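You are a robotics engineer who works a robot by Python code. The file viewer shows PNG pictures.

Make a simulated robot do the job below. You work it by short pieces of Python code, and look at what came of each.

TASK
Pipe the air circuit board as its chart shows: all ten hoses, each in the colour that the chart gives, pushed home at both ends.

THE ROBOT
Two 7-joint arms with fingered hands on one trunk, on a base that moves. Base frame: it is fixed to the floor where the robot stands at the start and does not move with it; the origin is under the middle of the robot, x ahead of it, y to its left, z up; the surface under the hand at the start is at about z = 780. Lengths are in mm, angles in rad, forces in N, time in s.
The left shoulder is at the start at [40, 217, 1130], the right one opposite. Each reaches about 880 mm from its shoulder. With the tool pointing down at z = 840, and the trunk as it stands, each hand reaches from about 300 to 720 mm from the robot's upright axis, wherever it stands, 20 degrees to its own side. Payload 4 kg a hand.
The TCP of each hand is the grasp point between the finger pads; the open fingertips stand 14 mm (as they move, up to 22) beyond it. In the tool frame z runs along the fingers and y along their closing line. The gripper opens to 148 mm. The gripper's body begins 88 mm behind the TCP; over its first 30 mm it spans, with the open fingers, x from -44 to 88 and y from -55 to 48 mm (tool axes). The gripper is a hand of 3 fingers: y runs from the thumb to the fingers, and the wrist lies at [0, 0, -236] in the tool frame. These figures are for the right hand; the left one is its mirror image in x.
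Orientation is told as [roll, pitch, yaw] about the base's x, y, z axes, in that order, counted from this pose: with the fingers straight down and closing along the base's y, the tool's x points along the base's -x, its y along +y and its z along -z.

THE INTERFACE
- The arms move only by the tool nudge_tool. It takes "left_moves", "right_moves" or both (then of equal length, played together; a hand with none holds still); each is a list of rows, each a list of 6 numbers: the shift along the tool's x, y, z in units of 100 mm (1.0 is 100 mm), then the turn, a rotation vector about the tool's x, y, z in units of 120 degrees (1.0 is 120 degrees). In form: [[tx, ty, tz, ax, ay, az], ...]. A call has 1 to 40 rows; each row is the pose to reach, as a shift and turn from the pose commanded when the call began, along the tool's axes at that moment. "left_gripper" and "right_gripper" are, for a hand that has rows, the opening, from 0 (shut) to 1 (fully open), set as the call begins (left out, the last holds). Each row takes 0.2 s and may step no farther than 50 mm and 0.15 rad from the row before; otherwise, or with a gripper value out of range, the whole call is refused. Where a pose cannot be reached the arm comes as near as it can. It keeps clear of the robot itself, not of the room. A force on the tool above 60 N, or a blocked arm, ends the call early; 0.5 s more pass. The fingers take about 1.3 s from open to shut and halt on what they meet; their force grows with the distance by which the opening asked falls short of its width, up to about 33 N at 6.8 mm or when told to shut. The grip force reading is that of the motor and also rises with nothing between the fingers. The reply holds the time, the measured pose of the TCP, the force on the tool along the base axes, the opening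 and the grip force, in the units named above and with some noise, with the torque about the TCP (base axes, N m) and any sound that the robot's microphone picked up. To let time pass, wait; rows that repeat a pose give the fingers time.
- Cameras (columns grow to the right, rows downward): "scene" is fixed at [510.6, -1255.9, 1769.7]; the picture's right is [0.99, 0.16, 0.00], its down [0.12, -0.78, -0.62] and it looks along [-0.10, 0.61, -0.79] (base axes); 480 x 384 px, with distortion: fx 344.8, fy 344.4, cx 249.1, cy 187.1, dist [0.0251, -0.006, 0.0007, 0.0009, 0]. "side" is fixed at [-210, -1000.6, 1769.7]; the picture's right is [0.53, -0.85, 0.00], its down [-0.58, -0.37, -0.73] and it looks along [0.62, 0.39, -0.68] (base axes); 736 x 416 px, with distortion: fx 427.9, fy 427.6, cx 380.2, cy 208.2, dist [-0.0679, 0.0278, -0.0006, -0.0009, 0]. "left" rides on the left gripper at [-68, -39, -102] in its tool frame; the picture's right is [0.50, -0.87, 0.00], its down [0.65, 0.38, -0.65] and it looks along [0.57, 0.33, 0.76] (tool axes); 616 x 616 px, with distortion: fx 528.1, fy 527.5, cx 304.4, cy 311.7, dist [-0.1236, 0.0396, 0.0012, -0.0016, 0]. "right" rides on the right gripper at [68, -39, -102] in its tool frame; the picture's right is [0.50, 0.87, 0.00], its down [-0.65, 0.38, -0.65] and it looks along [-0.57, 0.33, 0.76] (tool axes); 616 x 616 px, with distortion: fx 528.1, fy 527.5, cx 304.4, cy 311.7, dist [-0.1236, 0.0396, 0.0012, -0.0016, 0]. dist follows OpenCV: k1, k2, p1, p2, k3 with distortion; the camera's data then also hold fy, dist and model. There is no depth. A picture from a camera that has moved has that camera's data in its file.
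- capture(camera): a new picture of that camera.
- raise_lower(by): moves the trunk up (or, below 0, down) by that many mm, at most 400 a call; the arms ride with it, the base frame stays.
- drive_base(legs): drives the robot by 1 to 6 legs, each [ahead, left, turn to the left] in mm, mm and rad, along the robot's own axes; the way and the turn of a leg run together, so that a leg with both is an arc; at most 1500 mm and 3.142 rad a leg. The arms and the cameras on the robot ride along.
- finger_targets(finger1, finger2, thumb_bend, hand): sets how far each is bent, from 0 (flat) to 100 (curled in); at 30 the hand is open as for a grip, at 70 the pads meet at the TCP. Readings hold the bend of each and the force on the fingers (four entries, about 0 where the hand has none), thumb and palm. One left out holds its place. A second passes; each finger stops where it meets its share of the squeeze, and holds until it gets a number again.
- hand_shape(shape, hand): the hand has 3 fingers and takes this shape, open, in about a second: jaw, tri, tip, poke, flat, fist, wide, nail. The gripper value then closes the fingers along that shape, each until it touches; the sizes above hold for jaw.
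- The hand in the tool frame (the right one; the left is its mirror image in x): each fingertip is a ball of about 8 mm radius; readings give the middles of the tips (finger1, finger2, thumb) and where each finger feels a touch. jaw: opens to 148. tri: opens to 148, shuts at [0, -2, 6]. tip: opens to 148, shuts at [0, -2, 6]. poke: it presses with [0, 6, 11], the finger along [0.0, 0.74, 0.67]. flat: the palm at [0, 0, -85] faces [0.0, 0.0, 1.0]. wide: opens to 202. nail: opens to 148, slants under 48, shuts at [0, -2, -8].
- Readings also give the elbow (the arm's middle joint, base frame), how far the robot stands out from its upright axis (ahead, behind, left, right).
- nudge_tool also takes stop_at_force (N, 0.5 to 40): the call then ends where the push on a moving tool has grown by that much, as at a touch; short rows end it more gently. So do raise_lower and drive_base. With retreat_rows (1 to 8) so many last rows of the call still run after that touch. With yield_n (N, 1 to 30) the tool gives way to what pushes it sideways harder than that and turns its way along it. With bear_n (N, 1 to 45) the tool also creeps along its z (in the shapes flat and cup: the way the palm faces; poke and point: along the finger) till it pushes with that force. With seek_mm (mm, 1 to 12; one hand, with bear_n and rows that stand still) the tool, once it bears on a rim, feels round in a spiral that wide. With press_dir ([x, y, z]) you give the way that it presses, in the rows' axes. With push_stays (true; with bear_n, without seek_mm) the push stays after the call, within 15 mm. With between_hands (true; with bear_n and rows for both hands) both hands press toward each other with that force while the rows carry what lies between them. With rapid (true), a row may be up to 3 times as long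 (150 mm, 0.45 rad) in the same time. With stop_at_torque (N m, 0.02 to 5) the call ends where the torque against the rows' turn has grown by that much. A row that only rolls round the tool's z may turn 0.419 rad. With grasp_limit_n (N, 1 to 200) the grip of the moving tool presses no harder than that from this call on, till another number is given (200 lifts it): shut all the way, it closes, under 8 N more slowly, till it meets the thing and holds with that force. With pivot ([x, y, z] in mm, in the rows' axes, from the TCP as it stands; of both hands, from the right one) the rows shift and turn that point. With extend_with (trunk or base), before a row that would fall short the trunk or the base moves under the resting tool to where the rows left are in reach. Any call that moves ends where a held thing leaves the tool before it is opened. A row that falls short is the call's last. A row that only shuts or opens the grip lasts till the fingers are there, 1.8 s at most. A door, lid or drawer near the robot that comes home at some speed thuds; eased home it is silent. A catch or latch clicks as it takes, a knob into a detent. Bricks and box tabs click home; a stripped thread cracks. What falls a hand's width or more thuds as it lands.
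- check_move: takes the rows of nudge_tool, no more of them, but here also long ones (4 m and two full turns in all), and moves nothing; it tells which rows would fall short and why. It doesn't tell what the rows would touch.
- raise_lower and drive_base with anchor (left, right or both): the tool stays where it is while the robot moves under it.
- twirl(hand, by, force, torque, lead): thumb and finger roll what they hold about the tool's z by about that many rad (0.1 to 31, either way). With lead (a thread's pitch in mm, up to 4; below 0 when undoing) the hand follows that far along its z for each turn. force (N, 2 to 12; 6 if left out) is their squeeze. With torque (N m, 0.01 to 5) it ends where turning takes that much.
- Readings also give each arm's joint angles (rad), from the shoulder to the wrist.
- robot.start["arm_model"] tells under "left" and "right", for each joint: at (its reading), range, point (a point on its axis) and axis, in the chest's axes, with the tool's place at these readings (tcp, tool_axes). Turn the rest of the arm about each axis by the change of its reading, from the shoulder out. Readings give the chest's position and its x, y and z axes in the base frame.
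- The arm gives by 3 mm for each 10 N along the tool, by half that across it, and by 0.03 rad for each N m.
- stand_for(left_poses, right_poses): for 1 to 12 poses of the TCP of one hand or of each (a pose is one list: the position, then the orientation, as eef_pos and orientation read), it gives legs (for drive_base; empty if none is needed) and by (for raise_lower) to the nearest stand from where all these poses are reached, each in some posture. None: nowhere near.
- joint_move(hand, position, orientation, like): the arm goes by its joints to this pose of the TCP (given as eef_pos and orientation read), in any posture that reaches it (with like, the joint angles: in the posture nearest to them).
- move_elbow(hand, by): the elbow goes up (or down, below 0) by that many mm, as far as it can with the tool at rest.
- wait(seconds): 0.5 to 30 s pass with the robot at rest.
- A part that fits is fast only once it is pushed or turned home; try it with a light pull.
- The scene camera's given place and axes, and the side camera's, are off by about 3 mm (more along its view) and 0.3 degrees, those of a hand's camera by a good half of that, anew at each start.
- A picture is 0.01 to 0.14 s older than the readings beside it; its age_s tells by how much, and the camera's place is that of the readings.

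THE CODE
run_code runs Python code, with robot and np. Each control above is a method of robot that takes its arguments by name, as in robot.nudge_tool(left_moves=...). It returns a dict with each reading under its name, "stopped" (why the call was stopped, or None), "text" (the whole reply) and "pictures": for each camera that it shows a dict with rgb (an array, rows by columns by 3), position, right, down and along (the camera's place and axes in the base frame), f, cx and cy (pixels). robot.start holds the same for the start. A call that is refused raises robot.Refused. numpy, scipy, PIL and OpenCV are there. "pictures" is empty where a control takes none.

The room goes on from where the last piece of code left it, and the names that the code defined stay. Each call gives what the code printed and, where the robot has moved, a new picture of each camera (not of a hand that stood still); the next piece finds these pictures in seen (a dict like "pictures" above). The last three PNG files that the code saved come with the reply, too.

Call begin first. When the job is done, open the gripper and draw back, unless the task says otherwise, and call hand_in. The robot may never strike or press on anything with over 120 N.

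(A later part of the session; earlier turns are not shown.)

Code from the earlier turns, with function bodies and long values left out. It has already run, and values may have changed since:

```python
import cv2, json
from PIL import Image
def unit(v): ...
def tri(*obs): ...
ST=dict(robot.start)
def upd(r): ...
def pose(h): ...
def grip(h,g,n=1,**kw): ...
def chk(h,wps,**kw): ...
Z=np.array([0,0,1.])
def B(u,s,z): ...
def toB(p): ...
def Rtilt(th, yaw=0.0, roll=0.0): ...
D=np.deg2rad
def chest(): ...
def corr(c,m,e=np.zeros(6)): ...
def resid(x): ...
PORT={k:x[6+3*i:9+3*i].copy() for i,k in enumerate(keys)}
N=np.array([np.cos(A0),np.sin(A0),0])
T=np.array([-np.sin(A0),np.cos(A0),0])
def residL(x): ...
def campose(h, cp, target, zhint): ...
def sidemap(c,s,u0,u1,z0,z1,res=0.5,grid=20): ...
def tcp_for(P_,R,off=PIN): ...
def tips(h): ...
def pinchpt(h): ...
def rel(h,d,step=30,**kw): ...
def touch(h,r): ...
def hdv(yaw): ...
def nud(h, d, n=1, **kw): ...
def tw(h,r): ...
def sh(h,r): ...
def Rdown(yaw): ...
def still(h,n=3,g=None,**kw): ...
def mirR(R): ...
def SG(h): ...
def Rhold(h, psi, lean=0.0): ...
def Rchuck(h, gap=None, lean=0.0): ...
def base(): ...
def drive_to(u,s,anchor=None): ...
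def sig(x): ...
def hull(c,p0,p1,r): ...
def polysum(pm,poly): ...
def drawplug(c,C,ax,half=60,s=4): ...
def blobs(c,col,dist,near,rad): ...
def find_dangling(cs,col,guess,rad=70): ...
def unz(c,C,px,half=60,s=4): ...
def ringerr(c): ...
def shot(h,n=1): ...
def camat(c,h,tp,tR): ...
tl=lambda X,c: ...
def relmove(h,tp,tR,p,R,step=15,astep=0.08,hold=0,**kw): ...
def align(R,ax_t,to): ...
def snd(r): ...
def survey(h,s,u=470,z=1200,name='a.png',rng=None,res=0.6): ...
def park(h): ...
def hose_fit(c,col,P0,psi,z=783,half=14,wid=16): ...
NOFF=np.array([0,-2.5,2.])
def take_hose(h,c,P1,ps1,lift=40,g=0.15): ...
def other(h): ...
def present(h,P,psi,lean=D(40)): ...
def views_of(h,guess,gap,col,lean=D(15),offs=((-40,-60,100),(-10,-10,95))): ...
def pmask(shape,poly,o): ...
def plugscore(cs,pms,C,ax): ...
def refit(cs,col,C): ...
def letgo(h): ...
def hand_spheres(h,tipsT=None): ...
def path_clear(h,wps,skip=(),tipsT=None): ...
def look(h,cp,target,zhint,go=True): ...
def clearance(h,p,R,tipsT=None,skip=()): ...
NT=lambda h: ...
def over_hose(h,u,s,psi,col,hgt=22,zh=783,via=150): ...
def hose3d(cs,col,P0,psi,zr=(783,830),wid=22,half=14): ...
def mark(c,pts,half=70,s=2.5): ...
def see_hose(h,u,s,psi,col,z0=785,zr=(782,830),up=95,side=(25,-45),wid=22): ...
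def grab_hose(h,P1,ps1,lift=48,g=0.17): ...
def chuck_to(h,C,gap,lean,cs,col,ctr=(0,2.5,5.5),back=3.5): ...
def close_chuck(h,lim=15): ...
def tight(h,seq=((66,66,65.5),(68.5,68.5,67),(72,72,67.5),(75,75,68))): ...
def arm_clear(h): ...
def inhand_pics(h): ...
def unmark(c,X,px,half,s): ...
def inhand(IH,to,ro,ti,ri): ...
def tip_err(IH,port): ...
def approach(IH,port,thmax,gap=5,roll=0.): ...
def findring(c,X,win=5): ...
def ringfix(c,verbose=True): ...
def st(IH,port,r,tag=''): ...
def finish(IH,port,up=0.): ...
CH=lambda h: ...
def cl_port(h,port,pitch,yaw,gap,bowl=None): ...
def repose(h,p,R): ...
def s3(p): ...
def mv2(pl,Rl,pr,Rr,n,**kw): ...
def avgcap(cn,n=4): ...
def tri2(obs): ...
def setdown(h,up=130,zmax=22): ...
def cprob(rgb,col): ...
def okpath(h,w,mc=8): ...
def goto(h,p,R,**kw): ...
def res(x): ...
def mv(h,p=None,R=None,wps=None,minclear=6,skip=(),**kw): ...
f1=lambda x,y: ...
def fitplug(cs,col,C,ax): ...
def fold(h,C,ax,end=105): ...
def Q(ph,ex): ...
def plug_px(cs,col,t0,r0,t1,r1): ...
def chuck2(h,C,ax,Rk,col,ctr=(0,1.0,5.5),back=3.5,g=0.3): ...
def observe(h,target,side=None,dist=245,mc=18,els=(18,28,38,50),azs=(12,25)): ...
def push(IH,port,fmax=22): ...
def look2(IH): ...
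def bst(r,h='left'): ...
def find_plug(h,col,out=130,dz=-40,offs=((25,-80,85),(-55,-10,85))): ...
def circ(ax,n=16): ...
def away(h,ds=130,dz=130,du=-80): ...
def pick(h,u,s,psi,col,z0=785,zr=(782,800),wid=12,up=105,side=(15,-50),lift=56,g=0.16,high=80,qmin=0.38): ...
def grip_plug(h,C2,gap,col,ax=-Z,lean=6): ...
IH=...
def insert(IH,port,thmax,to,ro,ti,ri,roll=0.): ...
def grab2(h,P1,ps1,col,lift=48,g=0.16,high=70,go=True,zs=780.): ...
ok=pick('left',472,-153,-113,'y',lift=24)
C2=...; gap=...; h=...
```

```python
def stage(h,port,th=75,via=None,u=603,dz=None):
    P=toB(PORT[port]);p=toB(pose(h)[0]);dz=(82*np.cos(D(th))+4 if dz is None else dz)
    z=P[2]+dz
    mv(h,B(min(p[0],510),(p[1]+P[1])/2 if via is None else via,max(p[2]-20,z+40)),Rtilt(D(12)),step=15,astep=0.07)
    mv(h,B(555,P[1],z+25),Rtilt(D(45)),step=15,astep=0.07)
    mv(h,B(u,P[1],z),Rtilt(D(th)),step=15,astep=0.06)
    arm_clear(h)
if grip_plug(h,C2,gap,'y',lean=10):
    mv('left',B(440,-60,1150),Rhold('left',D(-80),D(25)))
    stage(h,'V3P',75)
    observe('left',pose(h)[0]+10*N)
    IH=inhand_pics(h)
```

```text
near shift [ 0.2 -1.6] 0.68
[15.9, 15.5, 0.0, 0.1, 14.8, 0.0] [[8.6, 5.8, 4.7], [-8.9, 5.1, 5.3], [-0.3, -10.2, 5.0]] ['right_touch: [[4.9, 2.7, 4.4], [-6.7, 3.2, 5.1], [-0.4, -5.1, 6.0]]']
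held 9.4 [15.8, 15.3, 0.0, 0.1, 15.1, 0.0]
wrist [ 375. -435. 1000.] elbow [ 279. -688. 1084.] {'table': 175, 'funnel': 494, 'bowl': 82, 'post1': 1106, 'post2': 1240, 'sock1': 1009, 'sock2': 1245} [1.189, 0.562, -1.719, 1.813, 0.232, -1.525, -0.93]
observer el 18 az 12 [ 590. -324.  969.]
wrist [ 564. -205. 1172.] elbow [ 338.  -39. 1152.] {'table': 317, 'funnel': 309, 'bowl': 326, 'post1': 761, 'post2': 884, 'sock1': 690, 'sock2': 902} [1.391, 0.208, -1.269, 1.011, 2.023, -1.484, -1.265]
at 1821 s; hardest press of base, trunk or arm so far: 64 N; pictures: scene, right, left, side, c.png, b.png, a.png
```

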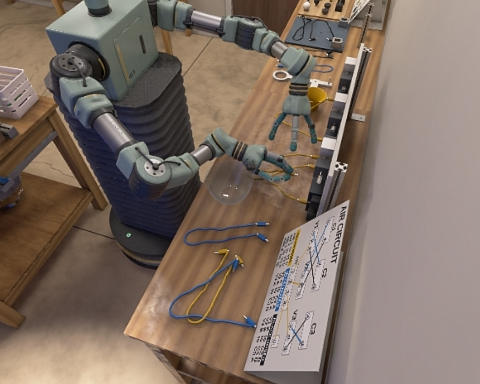

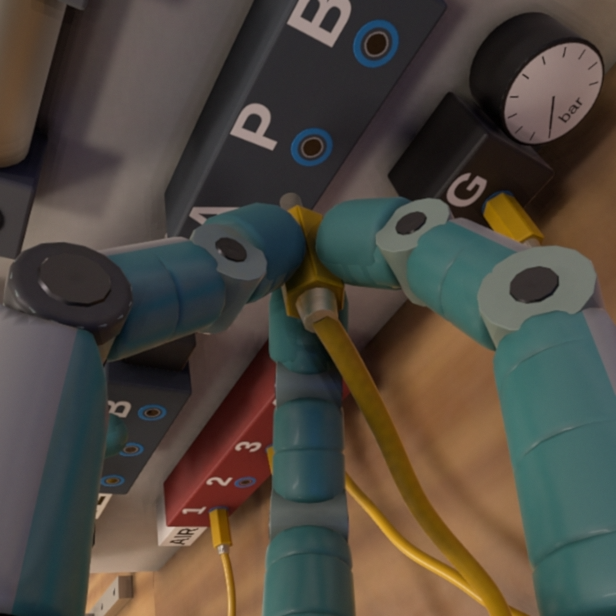

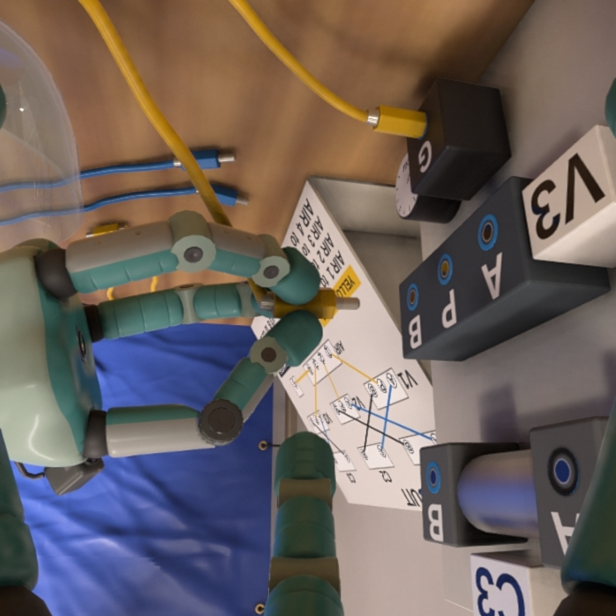

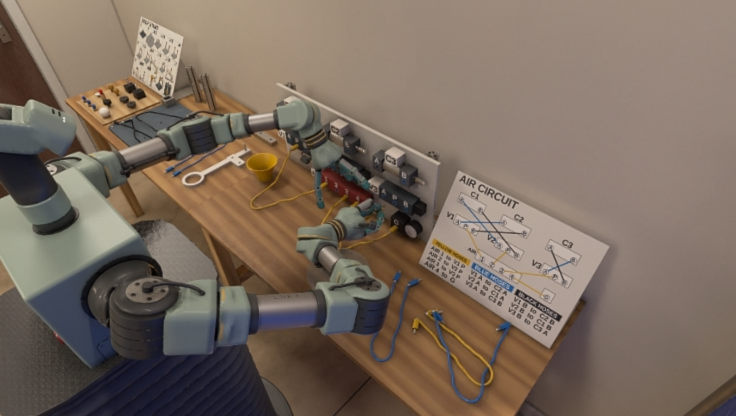

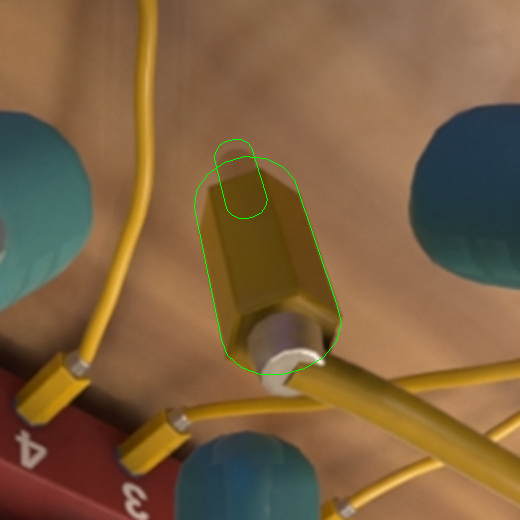

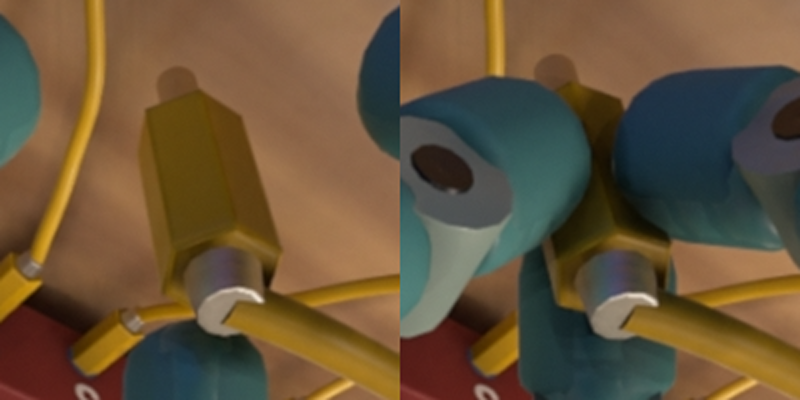

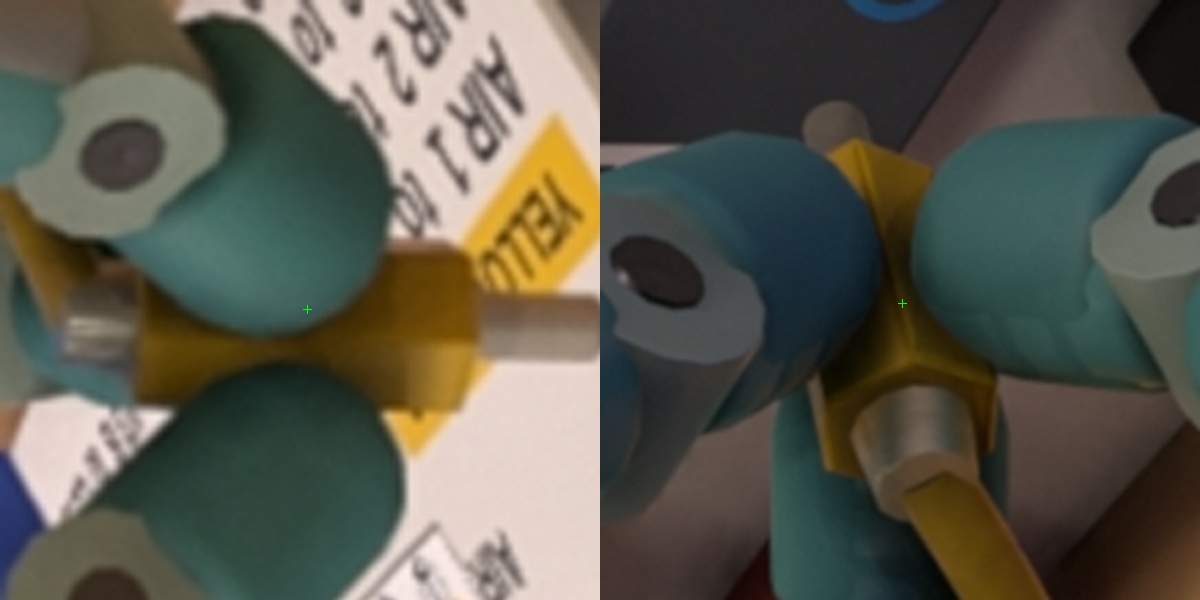

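```python
ok=insert(IH,'V3P',80,(600,328),(62,325),(835,126),(921,488))
if ok:
    mv(h,B(520,-480,1080),Rtilt(D(45)),step=15,astep=0.06)
def inhand_pics(h):
    co=shot(other(h));ci=shot(h)
    Cn=ci['tp']+ci['tR']@np.array([0,0,12.5])
    a=mark(co,[Cn],60,5);b=mark(ci,[Cn],100,3);a=a[:600,:600]
    Image.fromarray(np.hstack([a,b])).save('a.png')
    return dict(h=h,co=co,ci=ci,Cn=Cn)
def inhand(IH,to,ro,ti,ri):
    co,ci,Cn=IH['co'],IH['ci'],IH['Cn'];cof,cif=ringfix(co),ringfix(ci)
    f=lambda p:(p[0]-600,p[1]) if p[0]>=600 else p
    tip,e1=tri((cof,unmark(co,Cn,to,60,5)),(cif,unmark(ci,Cn,f(ti),100,3)))
    rear,e2=tri((cof,unmark(co,Cn,ro,60,5)),(cif,unmark(ci,Cn,f(ri),100,3)))
    IH['tip']=tl(tip,cif);IH['ax']=unit(tl(tip,cif)-tl(rear,cif));IH['cif']=cif
    print('tip',IH['tip'].round(1),'rear',tl(rear,cif).round(1),'len',round(np.linalg.norm(tip-rear),1),'err',e1[0],e2[0],'ax',IH['ax'])
    assert abs(np.linalg.norm(tip-rear)-47)<3 and e1[0]<1.2 and e2[0]<1.5
```

```text
left ['C3B', 'V3A', 'V3P', 'V3B'] shift [ 0.3 -1.4  0.1] rms 0.25
  right ['V2A', 'V2P', 'V2B', 'A2', 'V3P', 'V3B'] shift [ 0.2 -0.  -0.1] rms 0.15
tip [-0.1 -5.6 35. ] rear [ -0.9   3.3 -10.9] len 46.7 err 0.08 0.26 ax [ 0.017 -0.19   0.982]
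plug pitch down 0.0 clear ('board', 23.4) ('board', 6.4)
  right ['V2B', 'A2', 'V3P', 'V3B'] shift [-0.6 -0.5 -0.9] rms 0.32
tip-port [-4.9  2.2  0.9]
  right ['A2', 'V3P', 'V3B'] shift [ 0.1 -0.6 -0.4] rms 0.45
tip-port [-5.  -0.7 -0.7]
wrist [ 413. -440.  959.] elbow [ 287. -665. 1072.] {'table': 134, 'funnel': 478, 'bowl': 41, 'post1': 1100, 'post2': 1235, 'sock1': 1001, 'sock2': 1239} [1.182, 0.499, -1.778, 1.585, 0.044, -1.349, -0.864]
enter [ 2.4 -0.   0.3] F [-1.9  0.2  0.2] ff [16.0, 16.0, 15.8]  
push [3.5 0.2 0.7] F [-3.5  0.7 -0.2] ff [16.3, 16.3, 15.7]  
push [5.2 0.1 0.3] F [-3.3  1.4 -0.2] ff [16.3, 16.3, 16.3]  
push [6.8 0.9 0.1] F [-5.4  0.   0.7] ff [16.7, 16.8, 16.4]  
push [ 7.2  0.9 -0. ] F [-6.7 -0.7  1.1] ff [17.2, 17.5, 16.6]  
push [ 7.6 -0.3 -0.7] F [-9.4  0.4  1.4] ff [17.5, 17.8, 17.4]  
push [10.  -1.2 -0.7] F [-9.7  0.1 -0.1] ff [18.3, 18.1, 17.6]  
push [12.4  0.3  0.2] F [-9.7  0.1  1.9] ff [17.8, 17.7, 18.2] snap 
unload [12.2  0.5  0.2] F [-1.8  0.4  0. ] ff [16.2, 16.1, 16.5]  
pull [12.5 -0.1  0.3] F [ 5.7  0.  -0.2] ff [15.0, 15.1, 15.0]  
HELD
at 1844 s; hardest press of base, trunk or arm so far: 64 N; pictures: scene, right, left, side, a.png
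```

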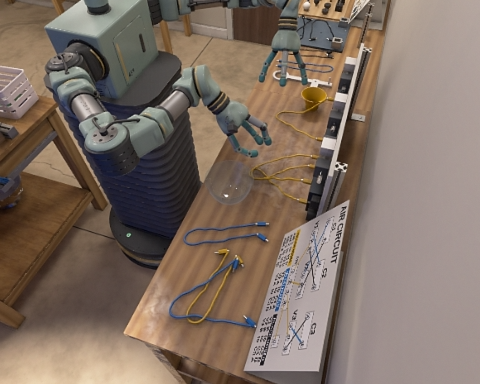

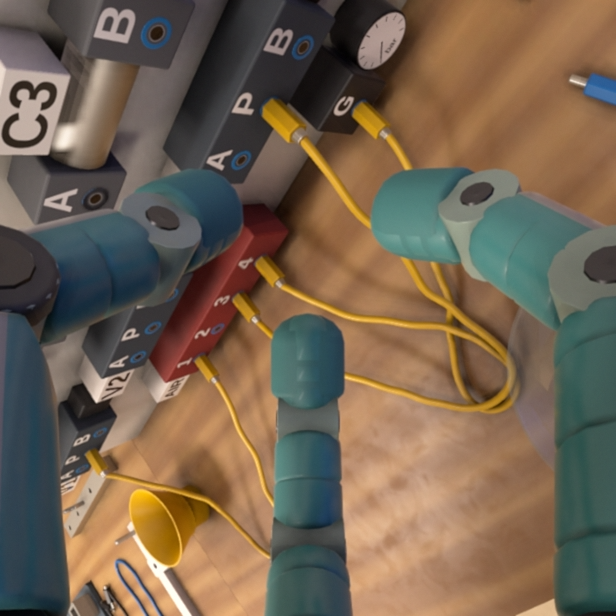

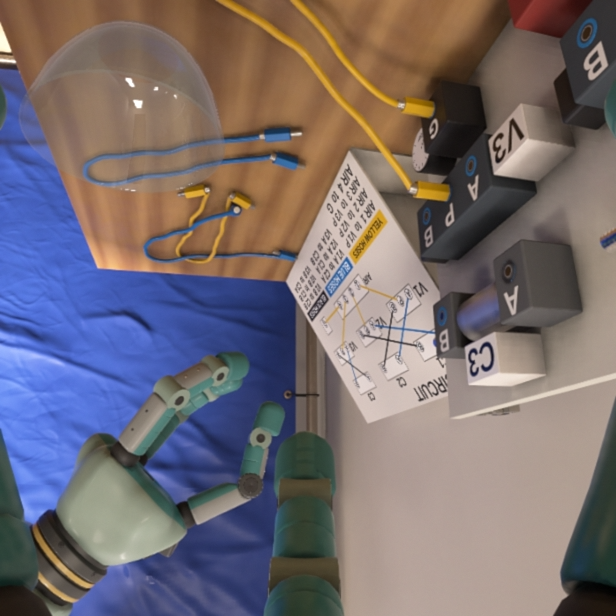

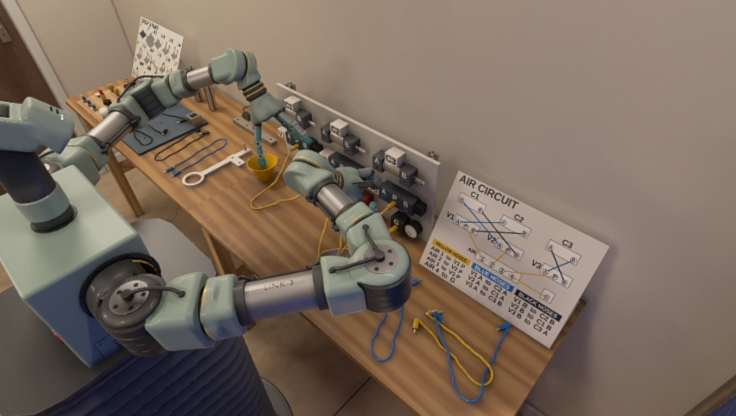

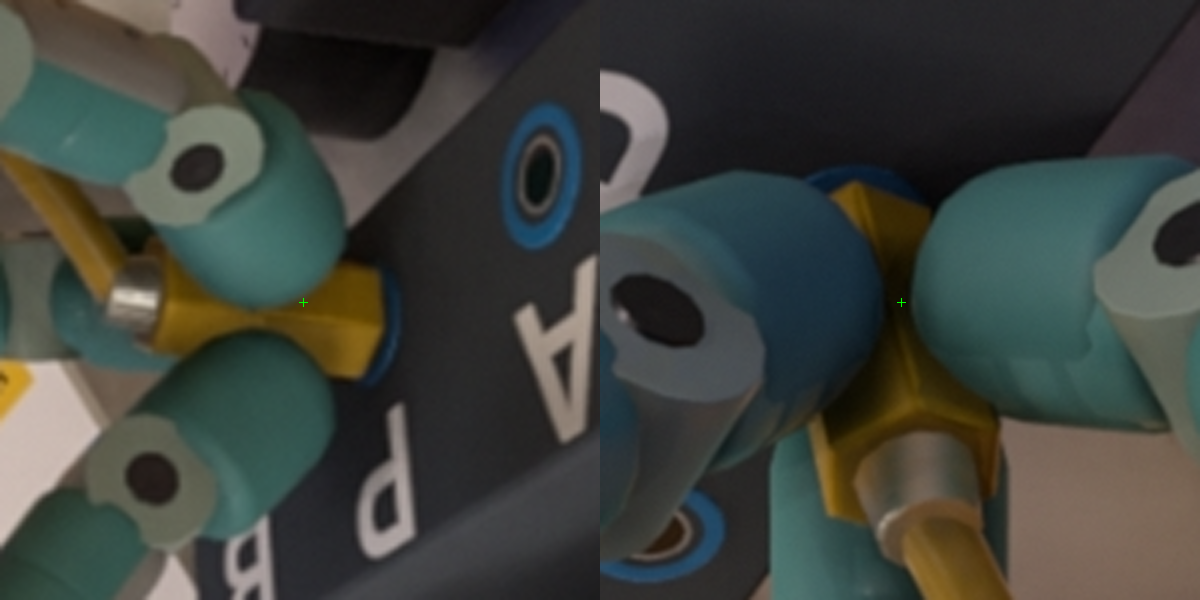

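```python
goto('right',B(460,-520,1120),Rtilt(D(35)))
goto('left',B(450,-80,1100),Rtilt(D(35)))
drive_to(-62,-620)
c=survey('right',-790,u=480,z=1180,rng=(-1020,-520),res=0.45)
print(toB(ST['right_elbow']).round(),ST['stands out'])
```

```text
base (array([ -63.425, -623.441]), np.float64(0.004545802772877194)) None
[  215. -1102.  1296.] [636.0, 276.0, 552.0, 556.0]
at 1857 s; hardest press of base, trunk or arm so far: 64 N; pictures: scene, right, left, side, a.png
```

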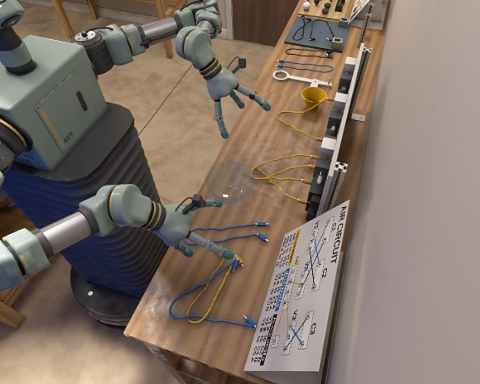

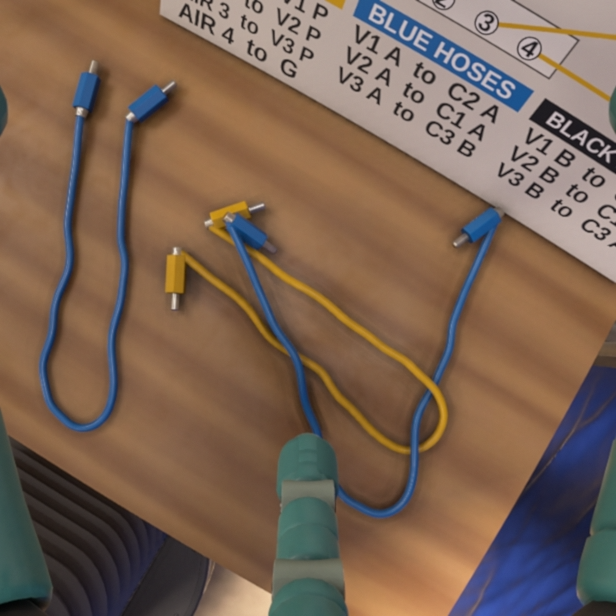

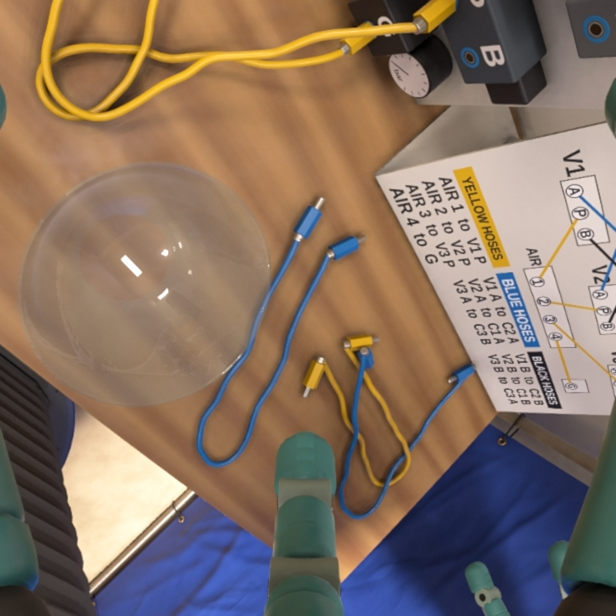

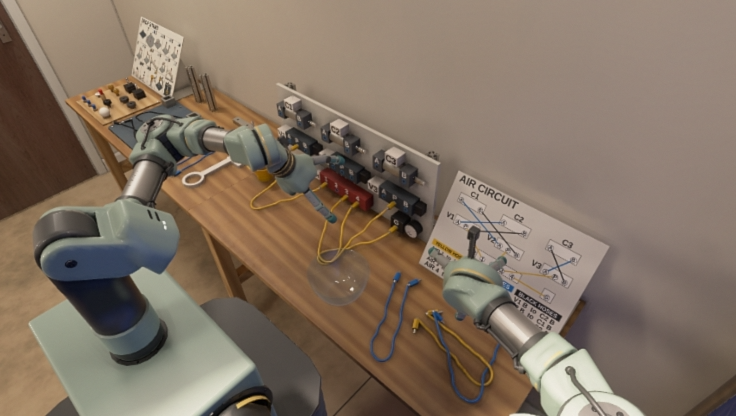

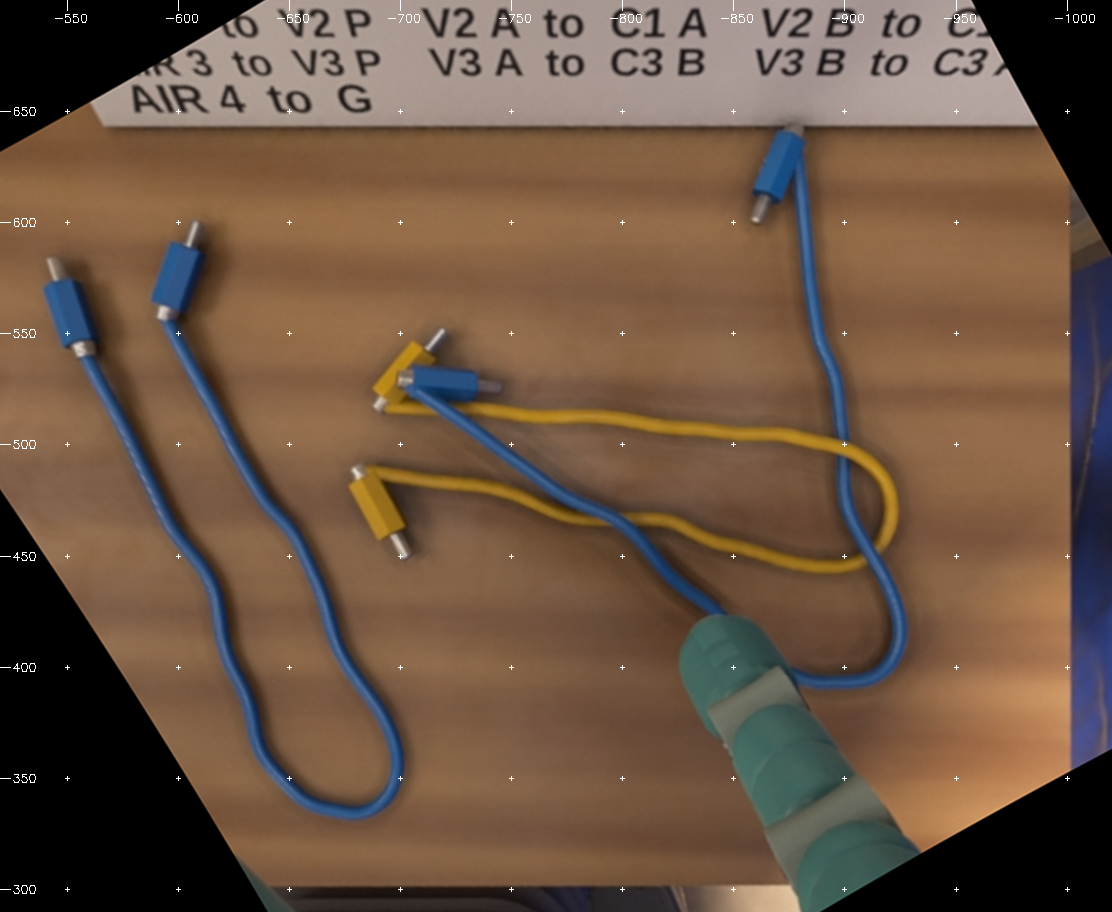

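```python
ok=pick('right',393,-892,90,'b',lift=16,wid=10)
print(toB(ST['right_elbow']).round())
if ok:
    R=pose('right')[1]
    mv('right',wps=[(B(350,-885,815),R),(B(315,-880,850),R)],step=8)
    look('left',B(430,-560,1090),B(470,-850,800),unit(N-T))
    print(toB(ST['right_elbow']).round())
```

```text
hose [ 394.3 -892.   784.8] psi 89 pitch -14 q 0.54
fine [-0.4  0.  -0. ] 0.77 
shut w 5.1 [73.0, 73.0, 62.0] z 780.6
lifted w 5.0 [73.0, 73.0, 62.0] None [] HELD
[  250. -1074.  1193.]
look tcp [ 448. -653. 1003.] ('bowl', 104.2) every row is in reach
[  219. -1107.  1216.]
at 1886 s; hardest press of base, trunk or arm so far: 64 N; pictures: scene, right, left, side, a.png, b.png
```

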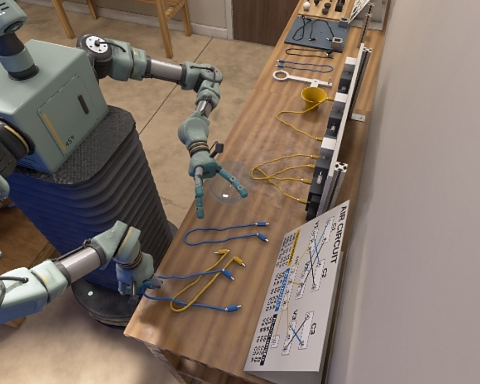

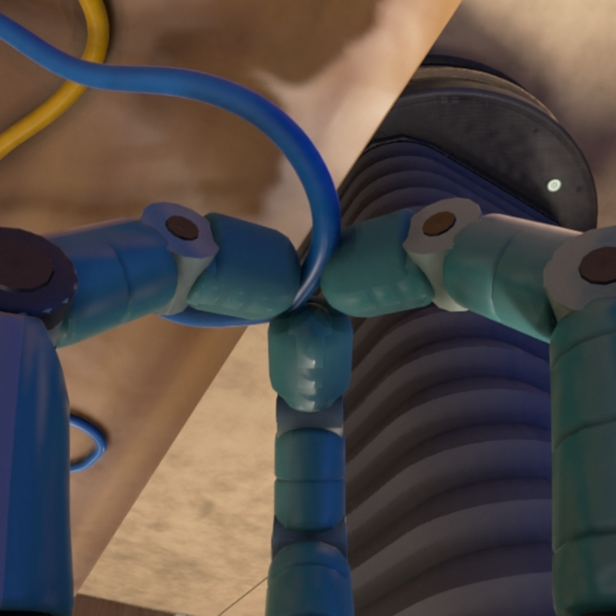

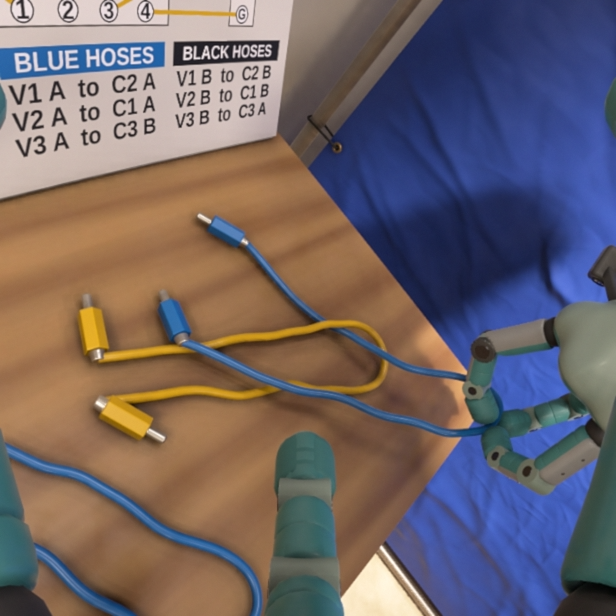

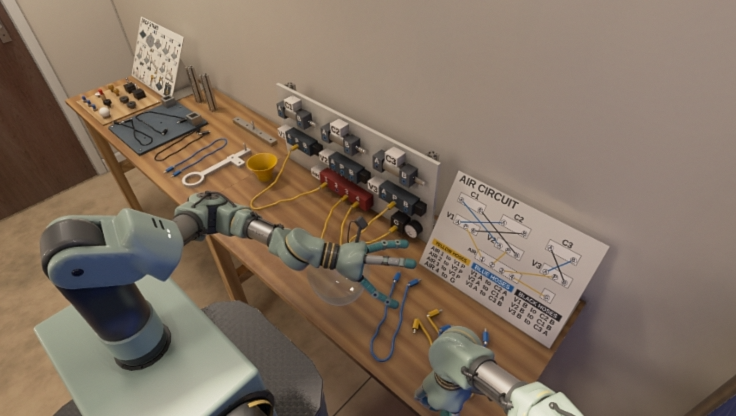

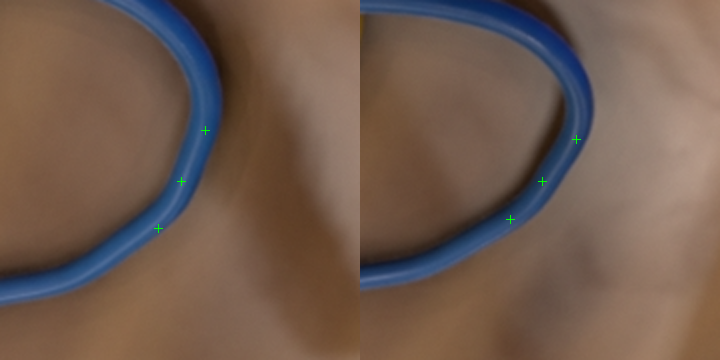

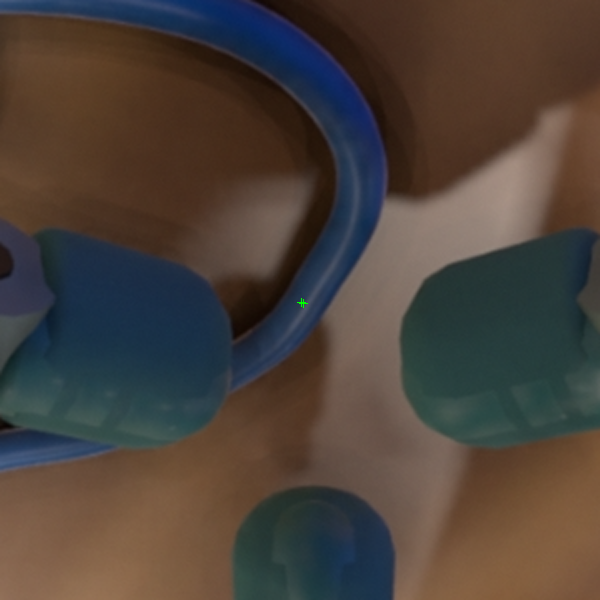

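```python
R=pose('right')[1];ims=[]
for p in (B(330,-880,920),B(370,-880,990),B(400,-880,1040)):
    mv('right',p,R,step=8);ims.append(shot('left')['rgb'][:, :])
Image.fromarray(np.hstack([cv2.resize(i,None,fx=0.85,fy=0.85) for i in ims])).save('a.png')
print(toB(ST['right_elbow']).round(),ST['right_joint angles'])
```

```text
[  214. -1083.  1326.] [2.126, 0.817, -2.105, 1.894, 2.379, -1.628, -1.689]
at 1893 s; hardest press of base, trunk or arm so far: 64 N; pictures: scene, right, side, a.png
```

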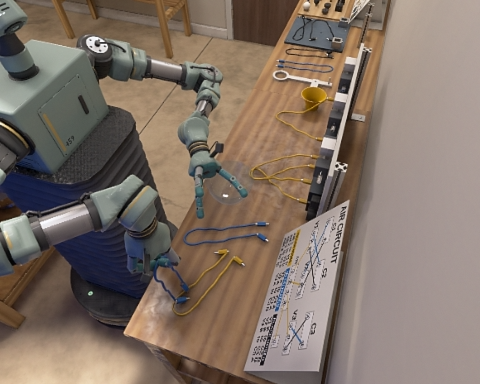

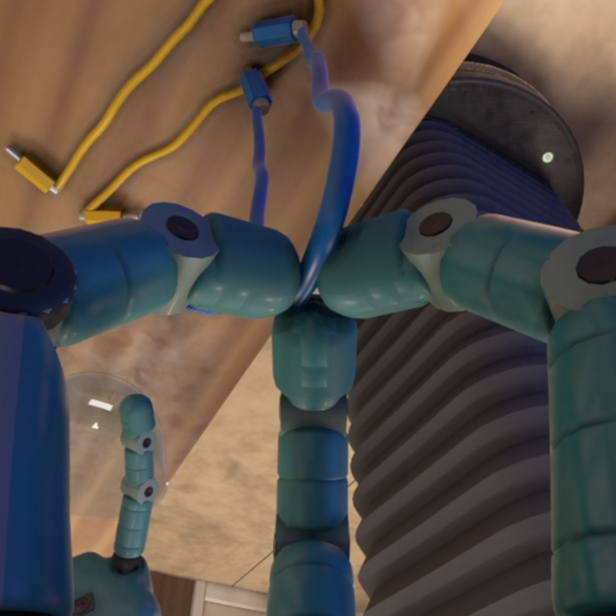

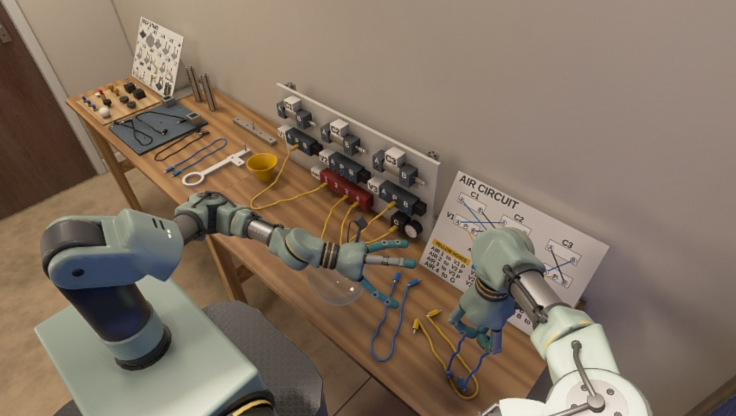

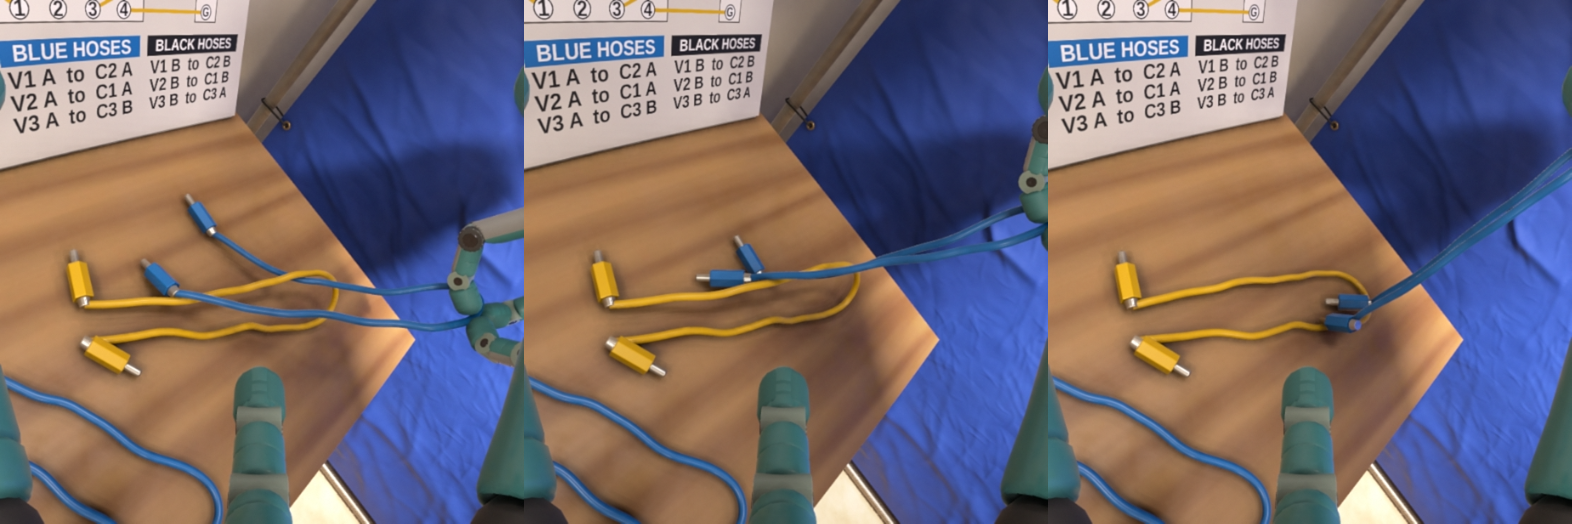

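```python
Rr=Rhold('right',D(165))
w1=[(B(420,-860,1085),Rhold('right',D(110))),(B(555,-775,1085),Rr)]
w2=[(B(555,-775,1040),Rr),(B(558,-840,990),Rr),(B(560,-900,920),Rr),(B(562,-940,855),Rr),(B(562,-955,806),Rr)]
print(chk('right',w1+w2).split('\n')[0],path_clear('right',w1+w2,skip=('table','hand')))
mv('left',B(430,-420,1100),Rtilt(D(35)))
mv('right',wps=w1,step=14,astep=0.06);upd(robot.wait(seconds=1))
mv('right',wps=w2,step=11,skip=('table',))
print(toB(ST['right_elbow']).round())
```

```text
right hand would fall short: row 16, 17, 18, 19, 20 (row 16: joint 6, 7 at its end (1 is at the shoulder); short by 3.0 mm and 0.0 rad; another posture of the arm reaches the last pose; with extend_with the robot looks for a place from which the rows are in reach) ('chart', 41.1)
Traceback (most recent call last):
  File "code193", line 8, in <module>
    mv('right',wps=w2,step=11,skip=('table',))
    ~~^^^^^^^^^^^^^^^^^^^^^^^^^^^^^^^^^^^^^^^^
  File "code151", line 8, in mv
    assert 'every row' in t,t
           ^^^^^^^^^^^^^^^^
AssertionError: right hand would fall short: row 7, 8, 9, 10, 11 (row 7: joint 6, 7 at its end (1 is at the shoulder); short by 6.0 mm and 0.0 rad; another posture of the arm reaches the last pose; with extend_with the robot looks for a place from which the rows are in reach)
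at 1906 s; hardest press of base, trunk or arm so far: 64 N; pictures: scene, right, left, side
```

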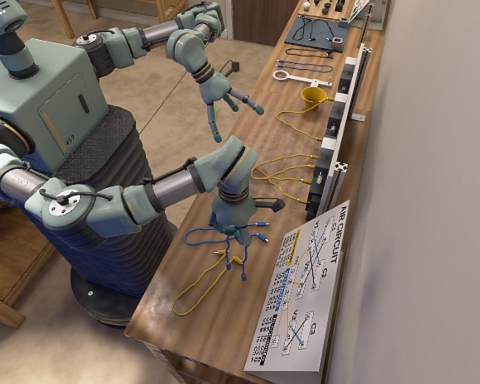

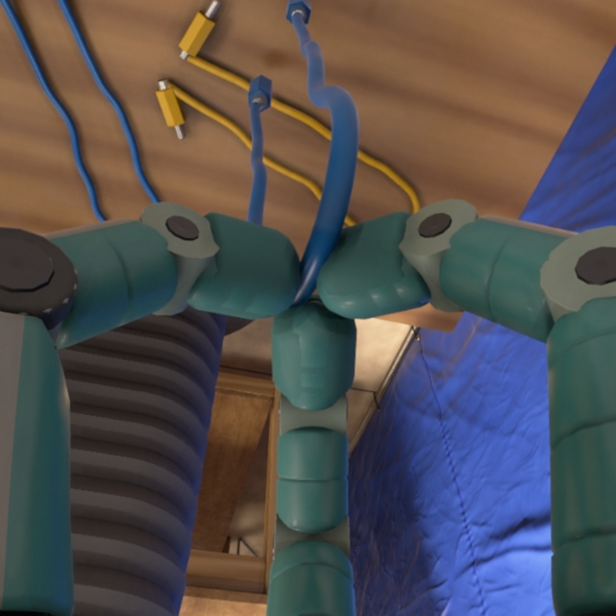

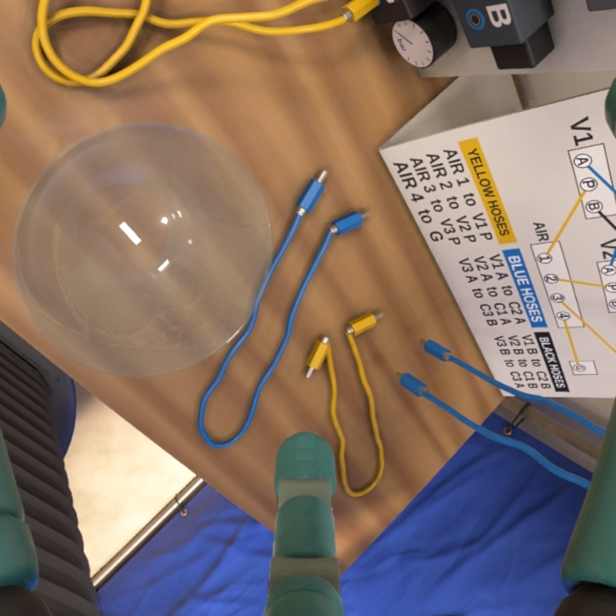

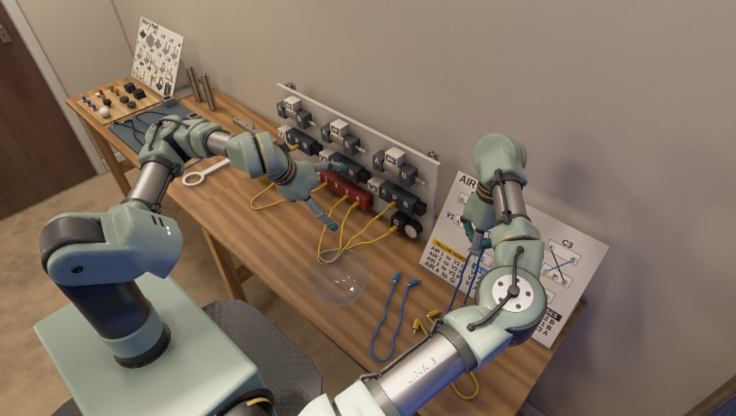

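```python
for psi in (155,148,140,130):
    Rr=Rhold('right',D(psi))
    w2=[(B(565,-775,1040),Rr),(B(560,-840,990),Rr),(B(550,-900,920),Rr),(B(542,-938,855),Rr),(B(540,-950,806),Rr)]
    t=chk('right',w2+[(B(540,-950,782),Rr)]).split('\n')[0];print(psi,t[:80])
    if 'every row' in t: break
mv('right',wps=w2,step=11,skip=('table',))
setdown('right',up=150,zmax=28)
print(toB(ST['right_elbow']).round())
c=survey('right',-790,u=480,z=1180,rng=(-1020,-520),res=0.5)
```

```text
155 right hand would fall short: row 9, 10, 11, 12 (row 9: joint 7 at its end (1 is 
148 right hand would fall short: row 10, 11, 12, 13 (row 10: joint 7 at its end (1 i
140 right hand would fall short: row 13, 14 (row 13: joint 7 at its end (1 is at the
130 every row is in reach
down 781.6 True
[  275. -1045.  1182.]
at 1930 s; hardest press of base, trunk or arm so far: 64 N; pictures: scene, right, side, a.png
```

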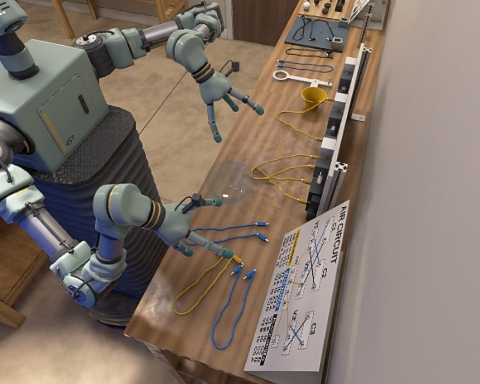

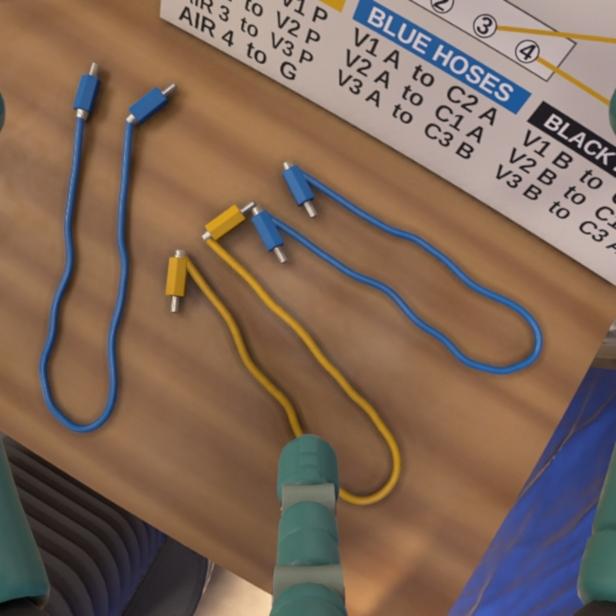

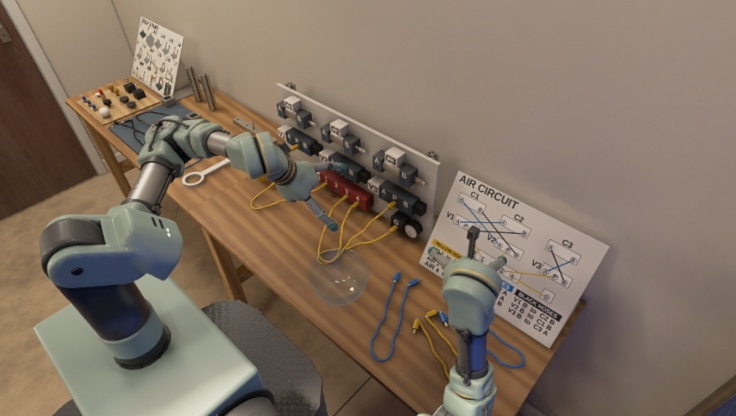

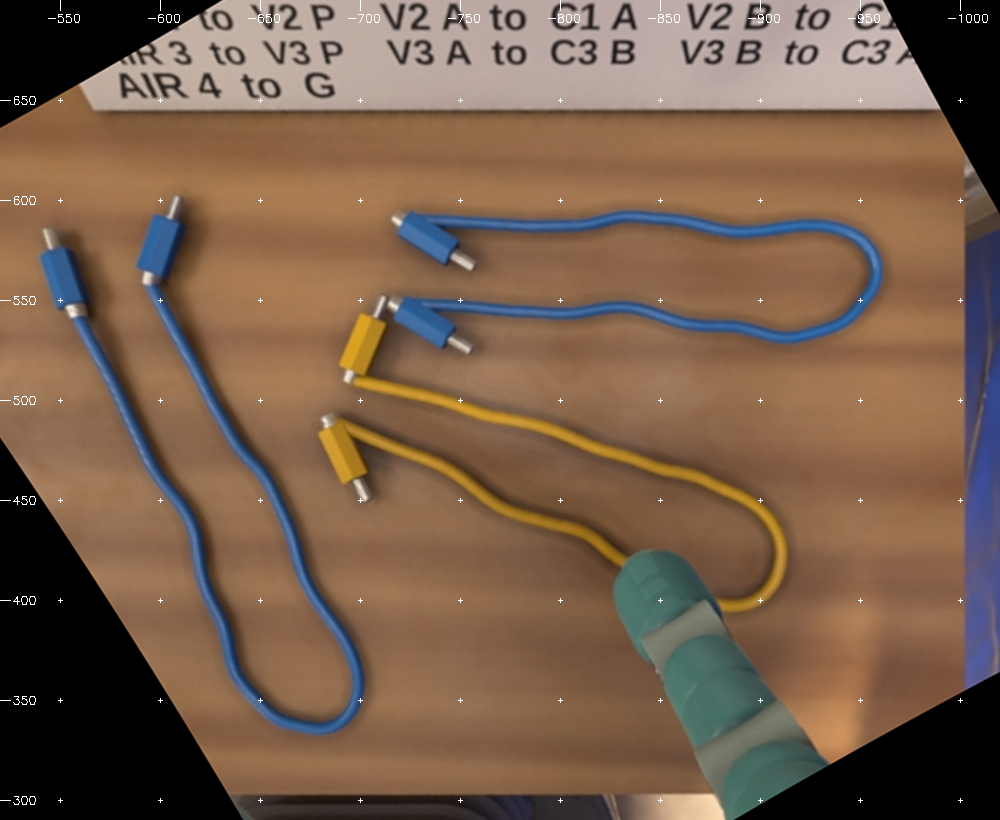

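```python
def carry(h,u,s,psi,z=1290):
    p,R=pose(h);P=toB(p);ch=ST['chest position'][2]
    z1=min(z,ch-60)
    mv(h,wps=[(B(P[0],P[1],P[2]+90),R),(B(u,s,z1),Rhold(h,D(psi),D(25)))],step=15,astep=0.06)
    by=min(z-z1,ST['trunk travel left (down, up)'][1]-8)
    if by>5: upd(robot.raise_lower(by=float(by)))
    p,R=pose(h)
    if z-p[2]>5: mv(h,p+(z-p[2])*Z,R,step=15)
    print('carry',toB(pose(h)[0]).round(),ST['chest position'],ST[h+'_bend'])
ok=pick('right',473,-828,73,'y',wid=10)
if ok:
    carry('right',440,-780,88)
    drive_to(-62,-300)
    mv('left',B(450,90,1150),Rchuck('left',D(-100),D(15)))
    mv('right',B(420,-200,1285),Rhold('right',D(88),D(35)),step=15);upd(robot.wait(seconds=1))
    upd(robot.raise_lower(by=float(1200-ST['chest position'][2])))
    present('right',B(445,-215,985),D(85))
    h='left';cs,C,C2,ax,gap=find_plug(h,'y')
```

```text
hose [ 473.  -828.   783.6] psi 73 pitch -4 q 0.49
fine [-1.5  0.5 -0. ] 0.68 
shut w 5.3 [73.0, 73.0, 62.0] z 779.1
lifted w 4.8 [73.0, 73.0, 62.0] None [] HELD
carry [ 438. -782. 1291.] [-161.4, -600.9, 1325.5] [73.0, 74.0, 62.0]
base (array([ -67.9  , -291.591]), np.float64(0.006545802772877196)) None
plug [476.5 -94.2 951.1] q 0.8
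free fit [476.4 -94.2 950.9] [ 0.039 -0.052 -0.998] 0.82 gap -105 out 125
at 1984 s; hardest press of base, trunk or arm so far: 64 N; pictures: scene, right, left, side, b.png, a.png
```

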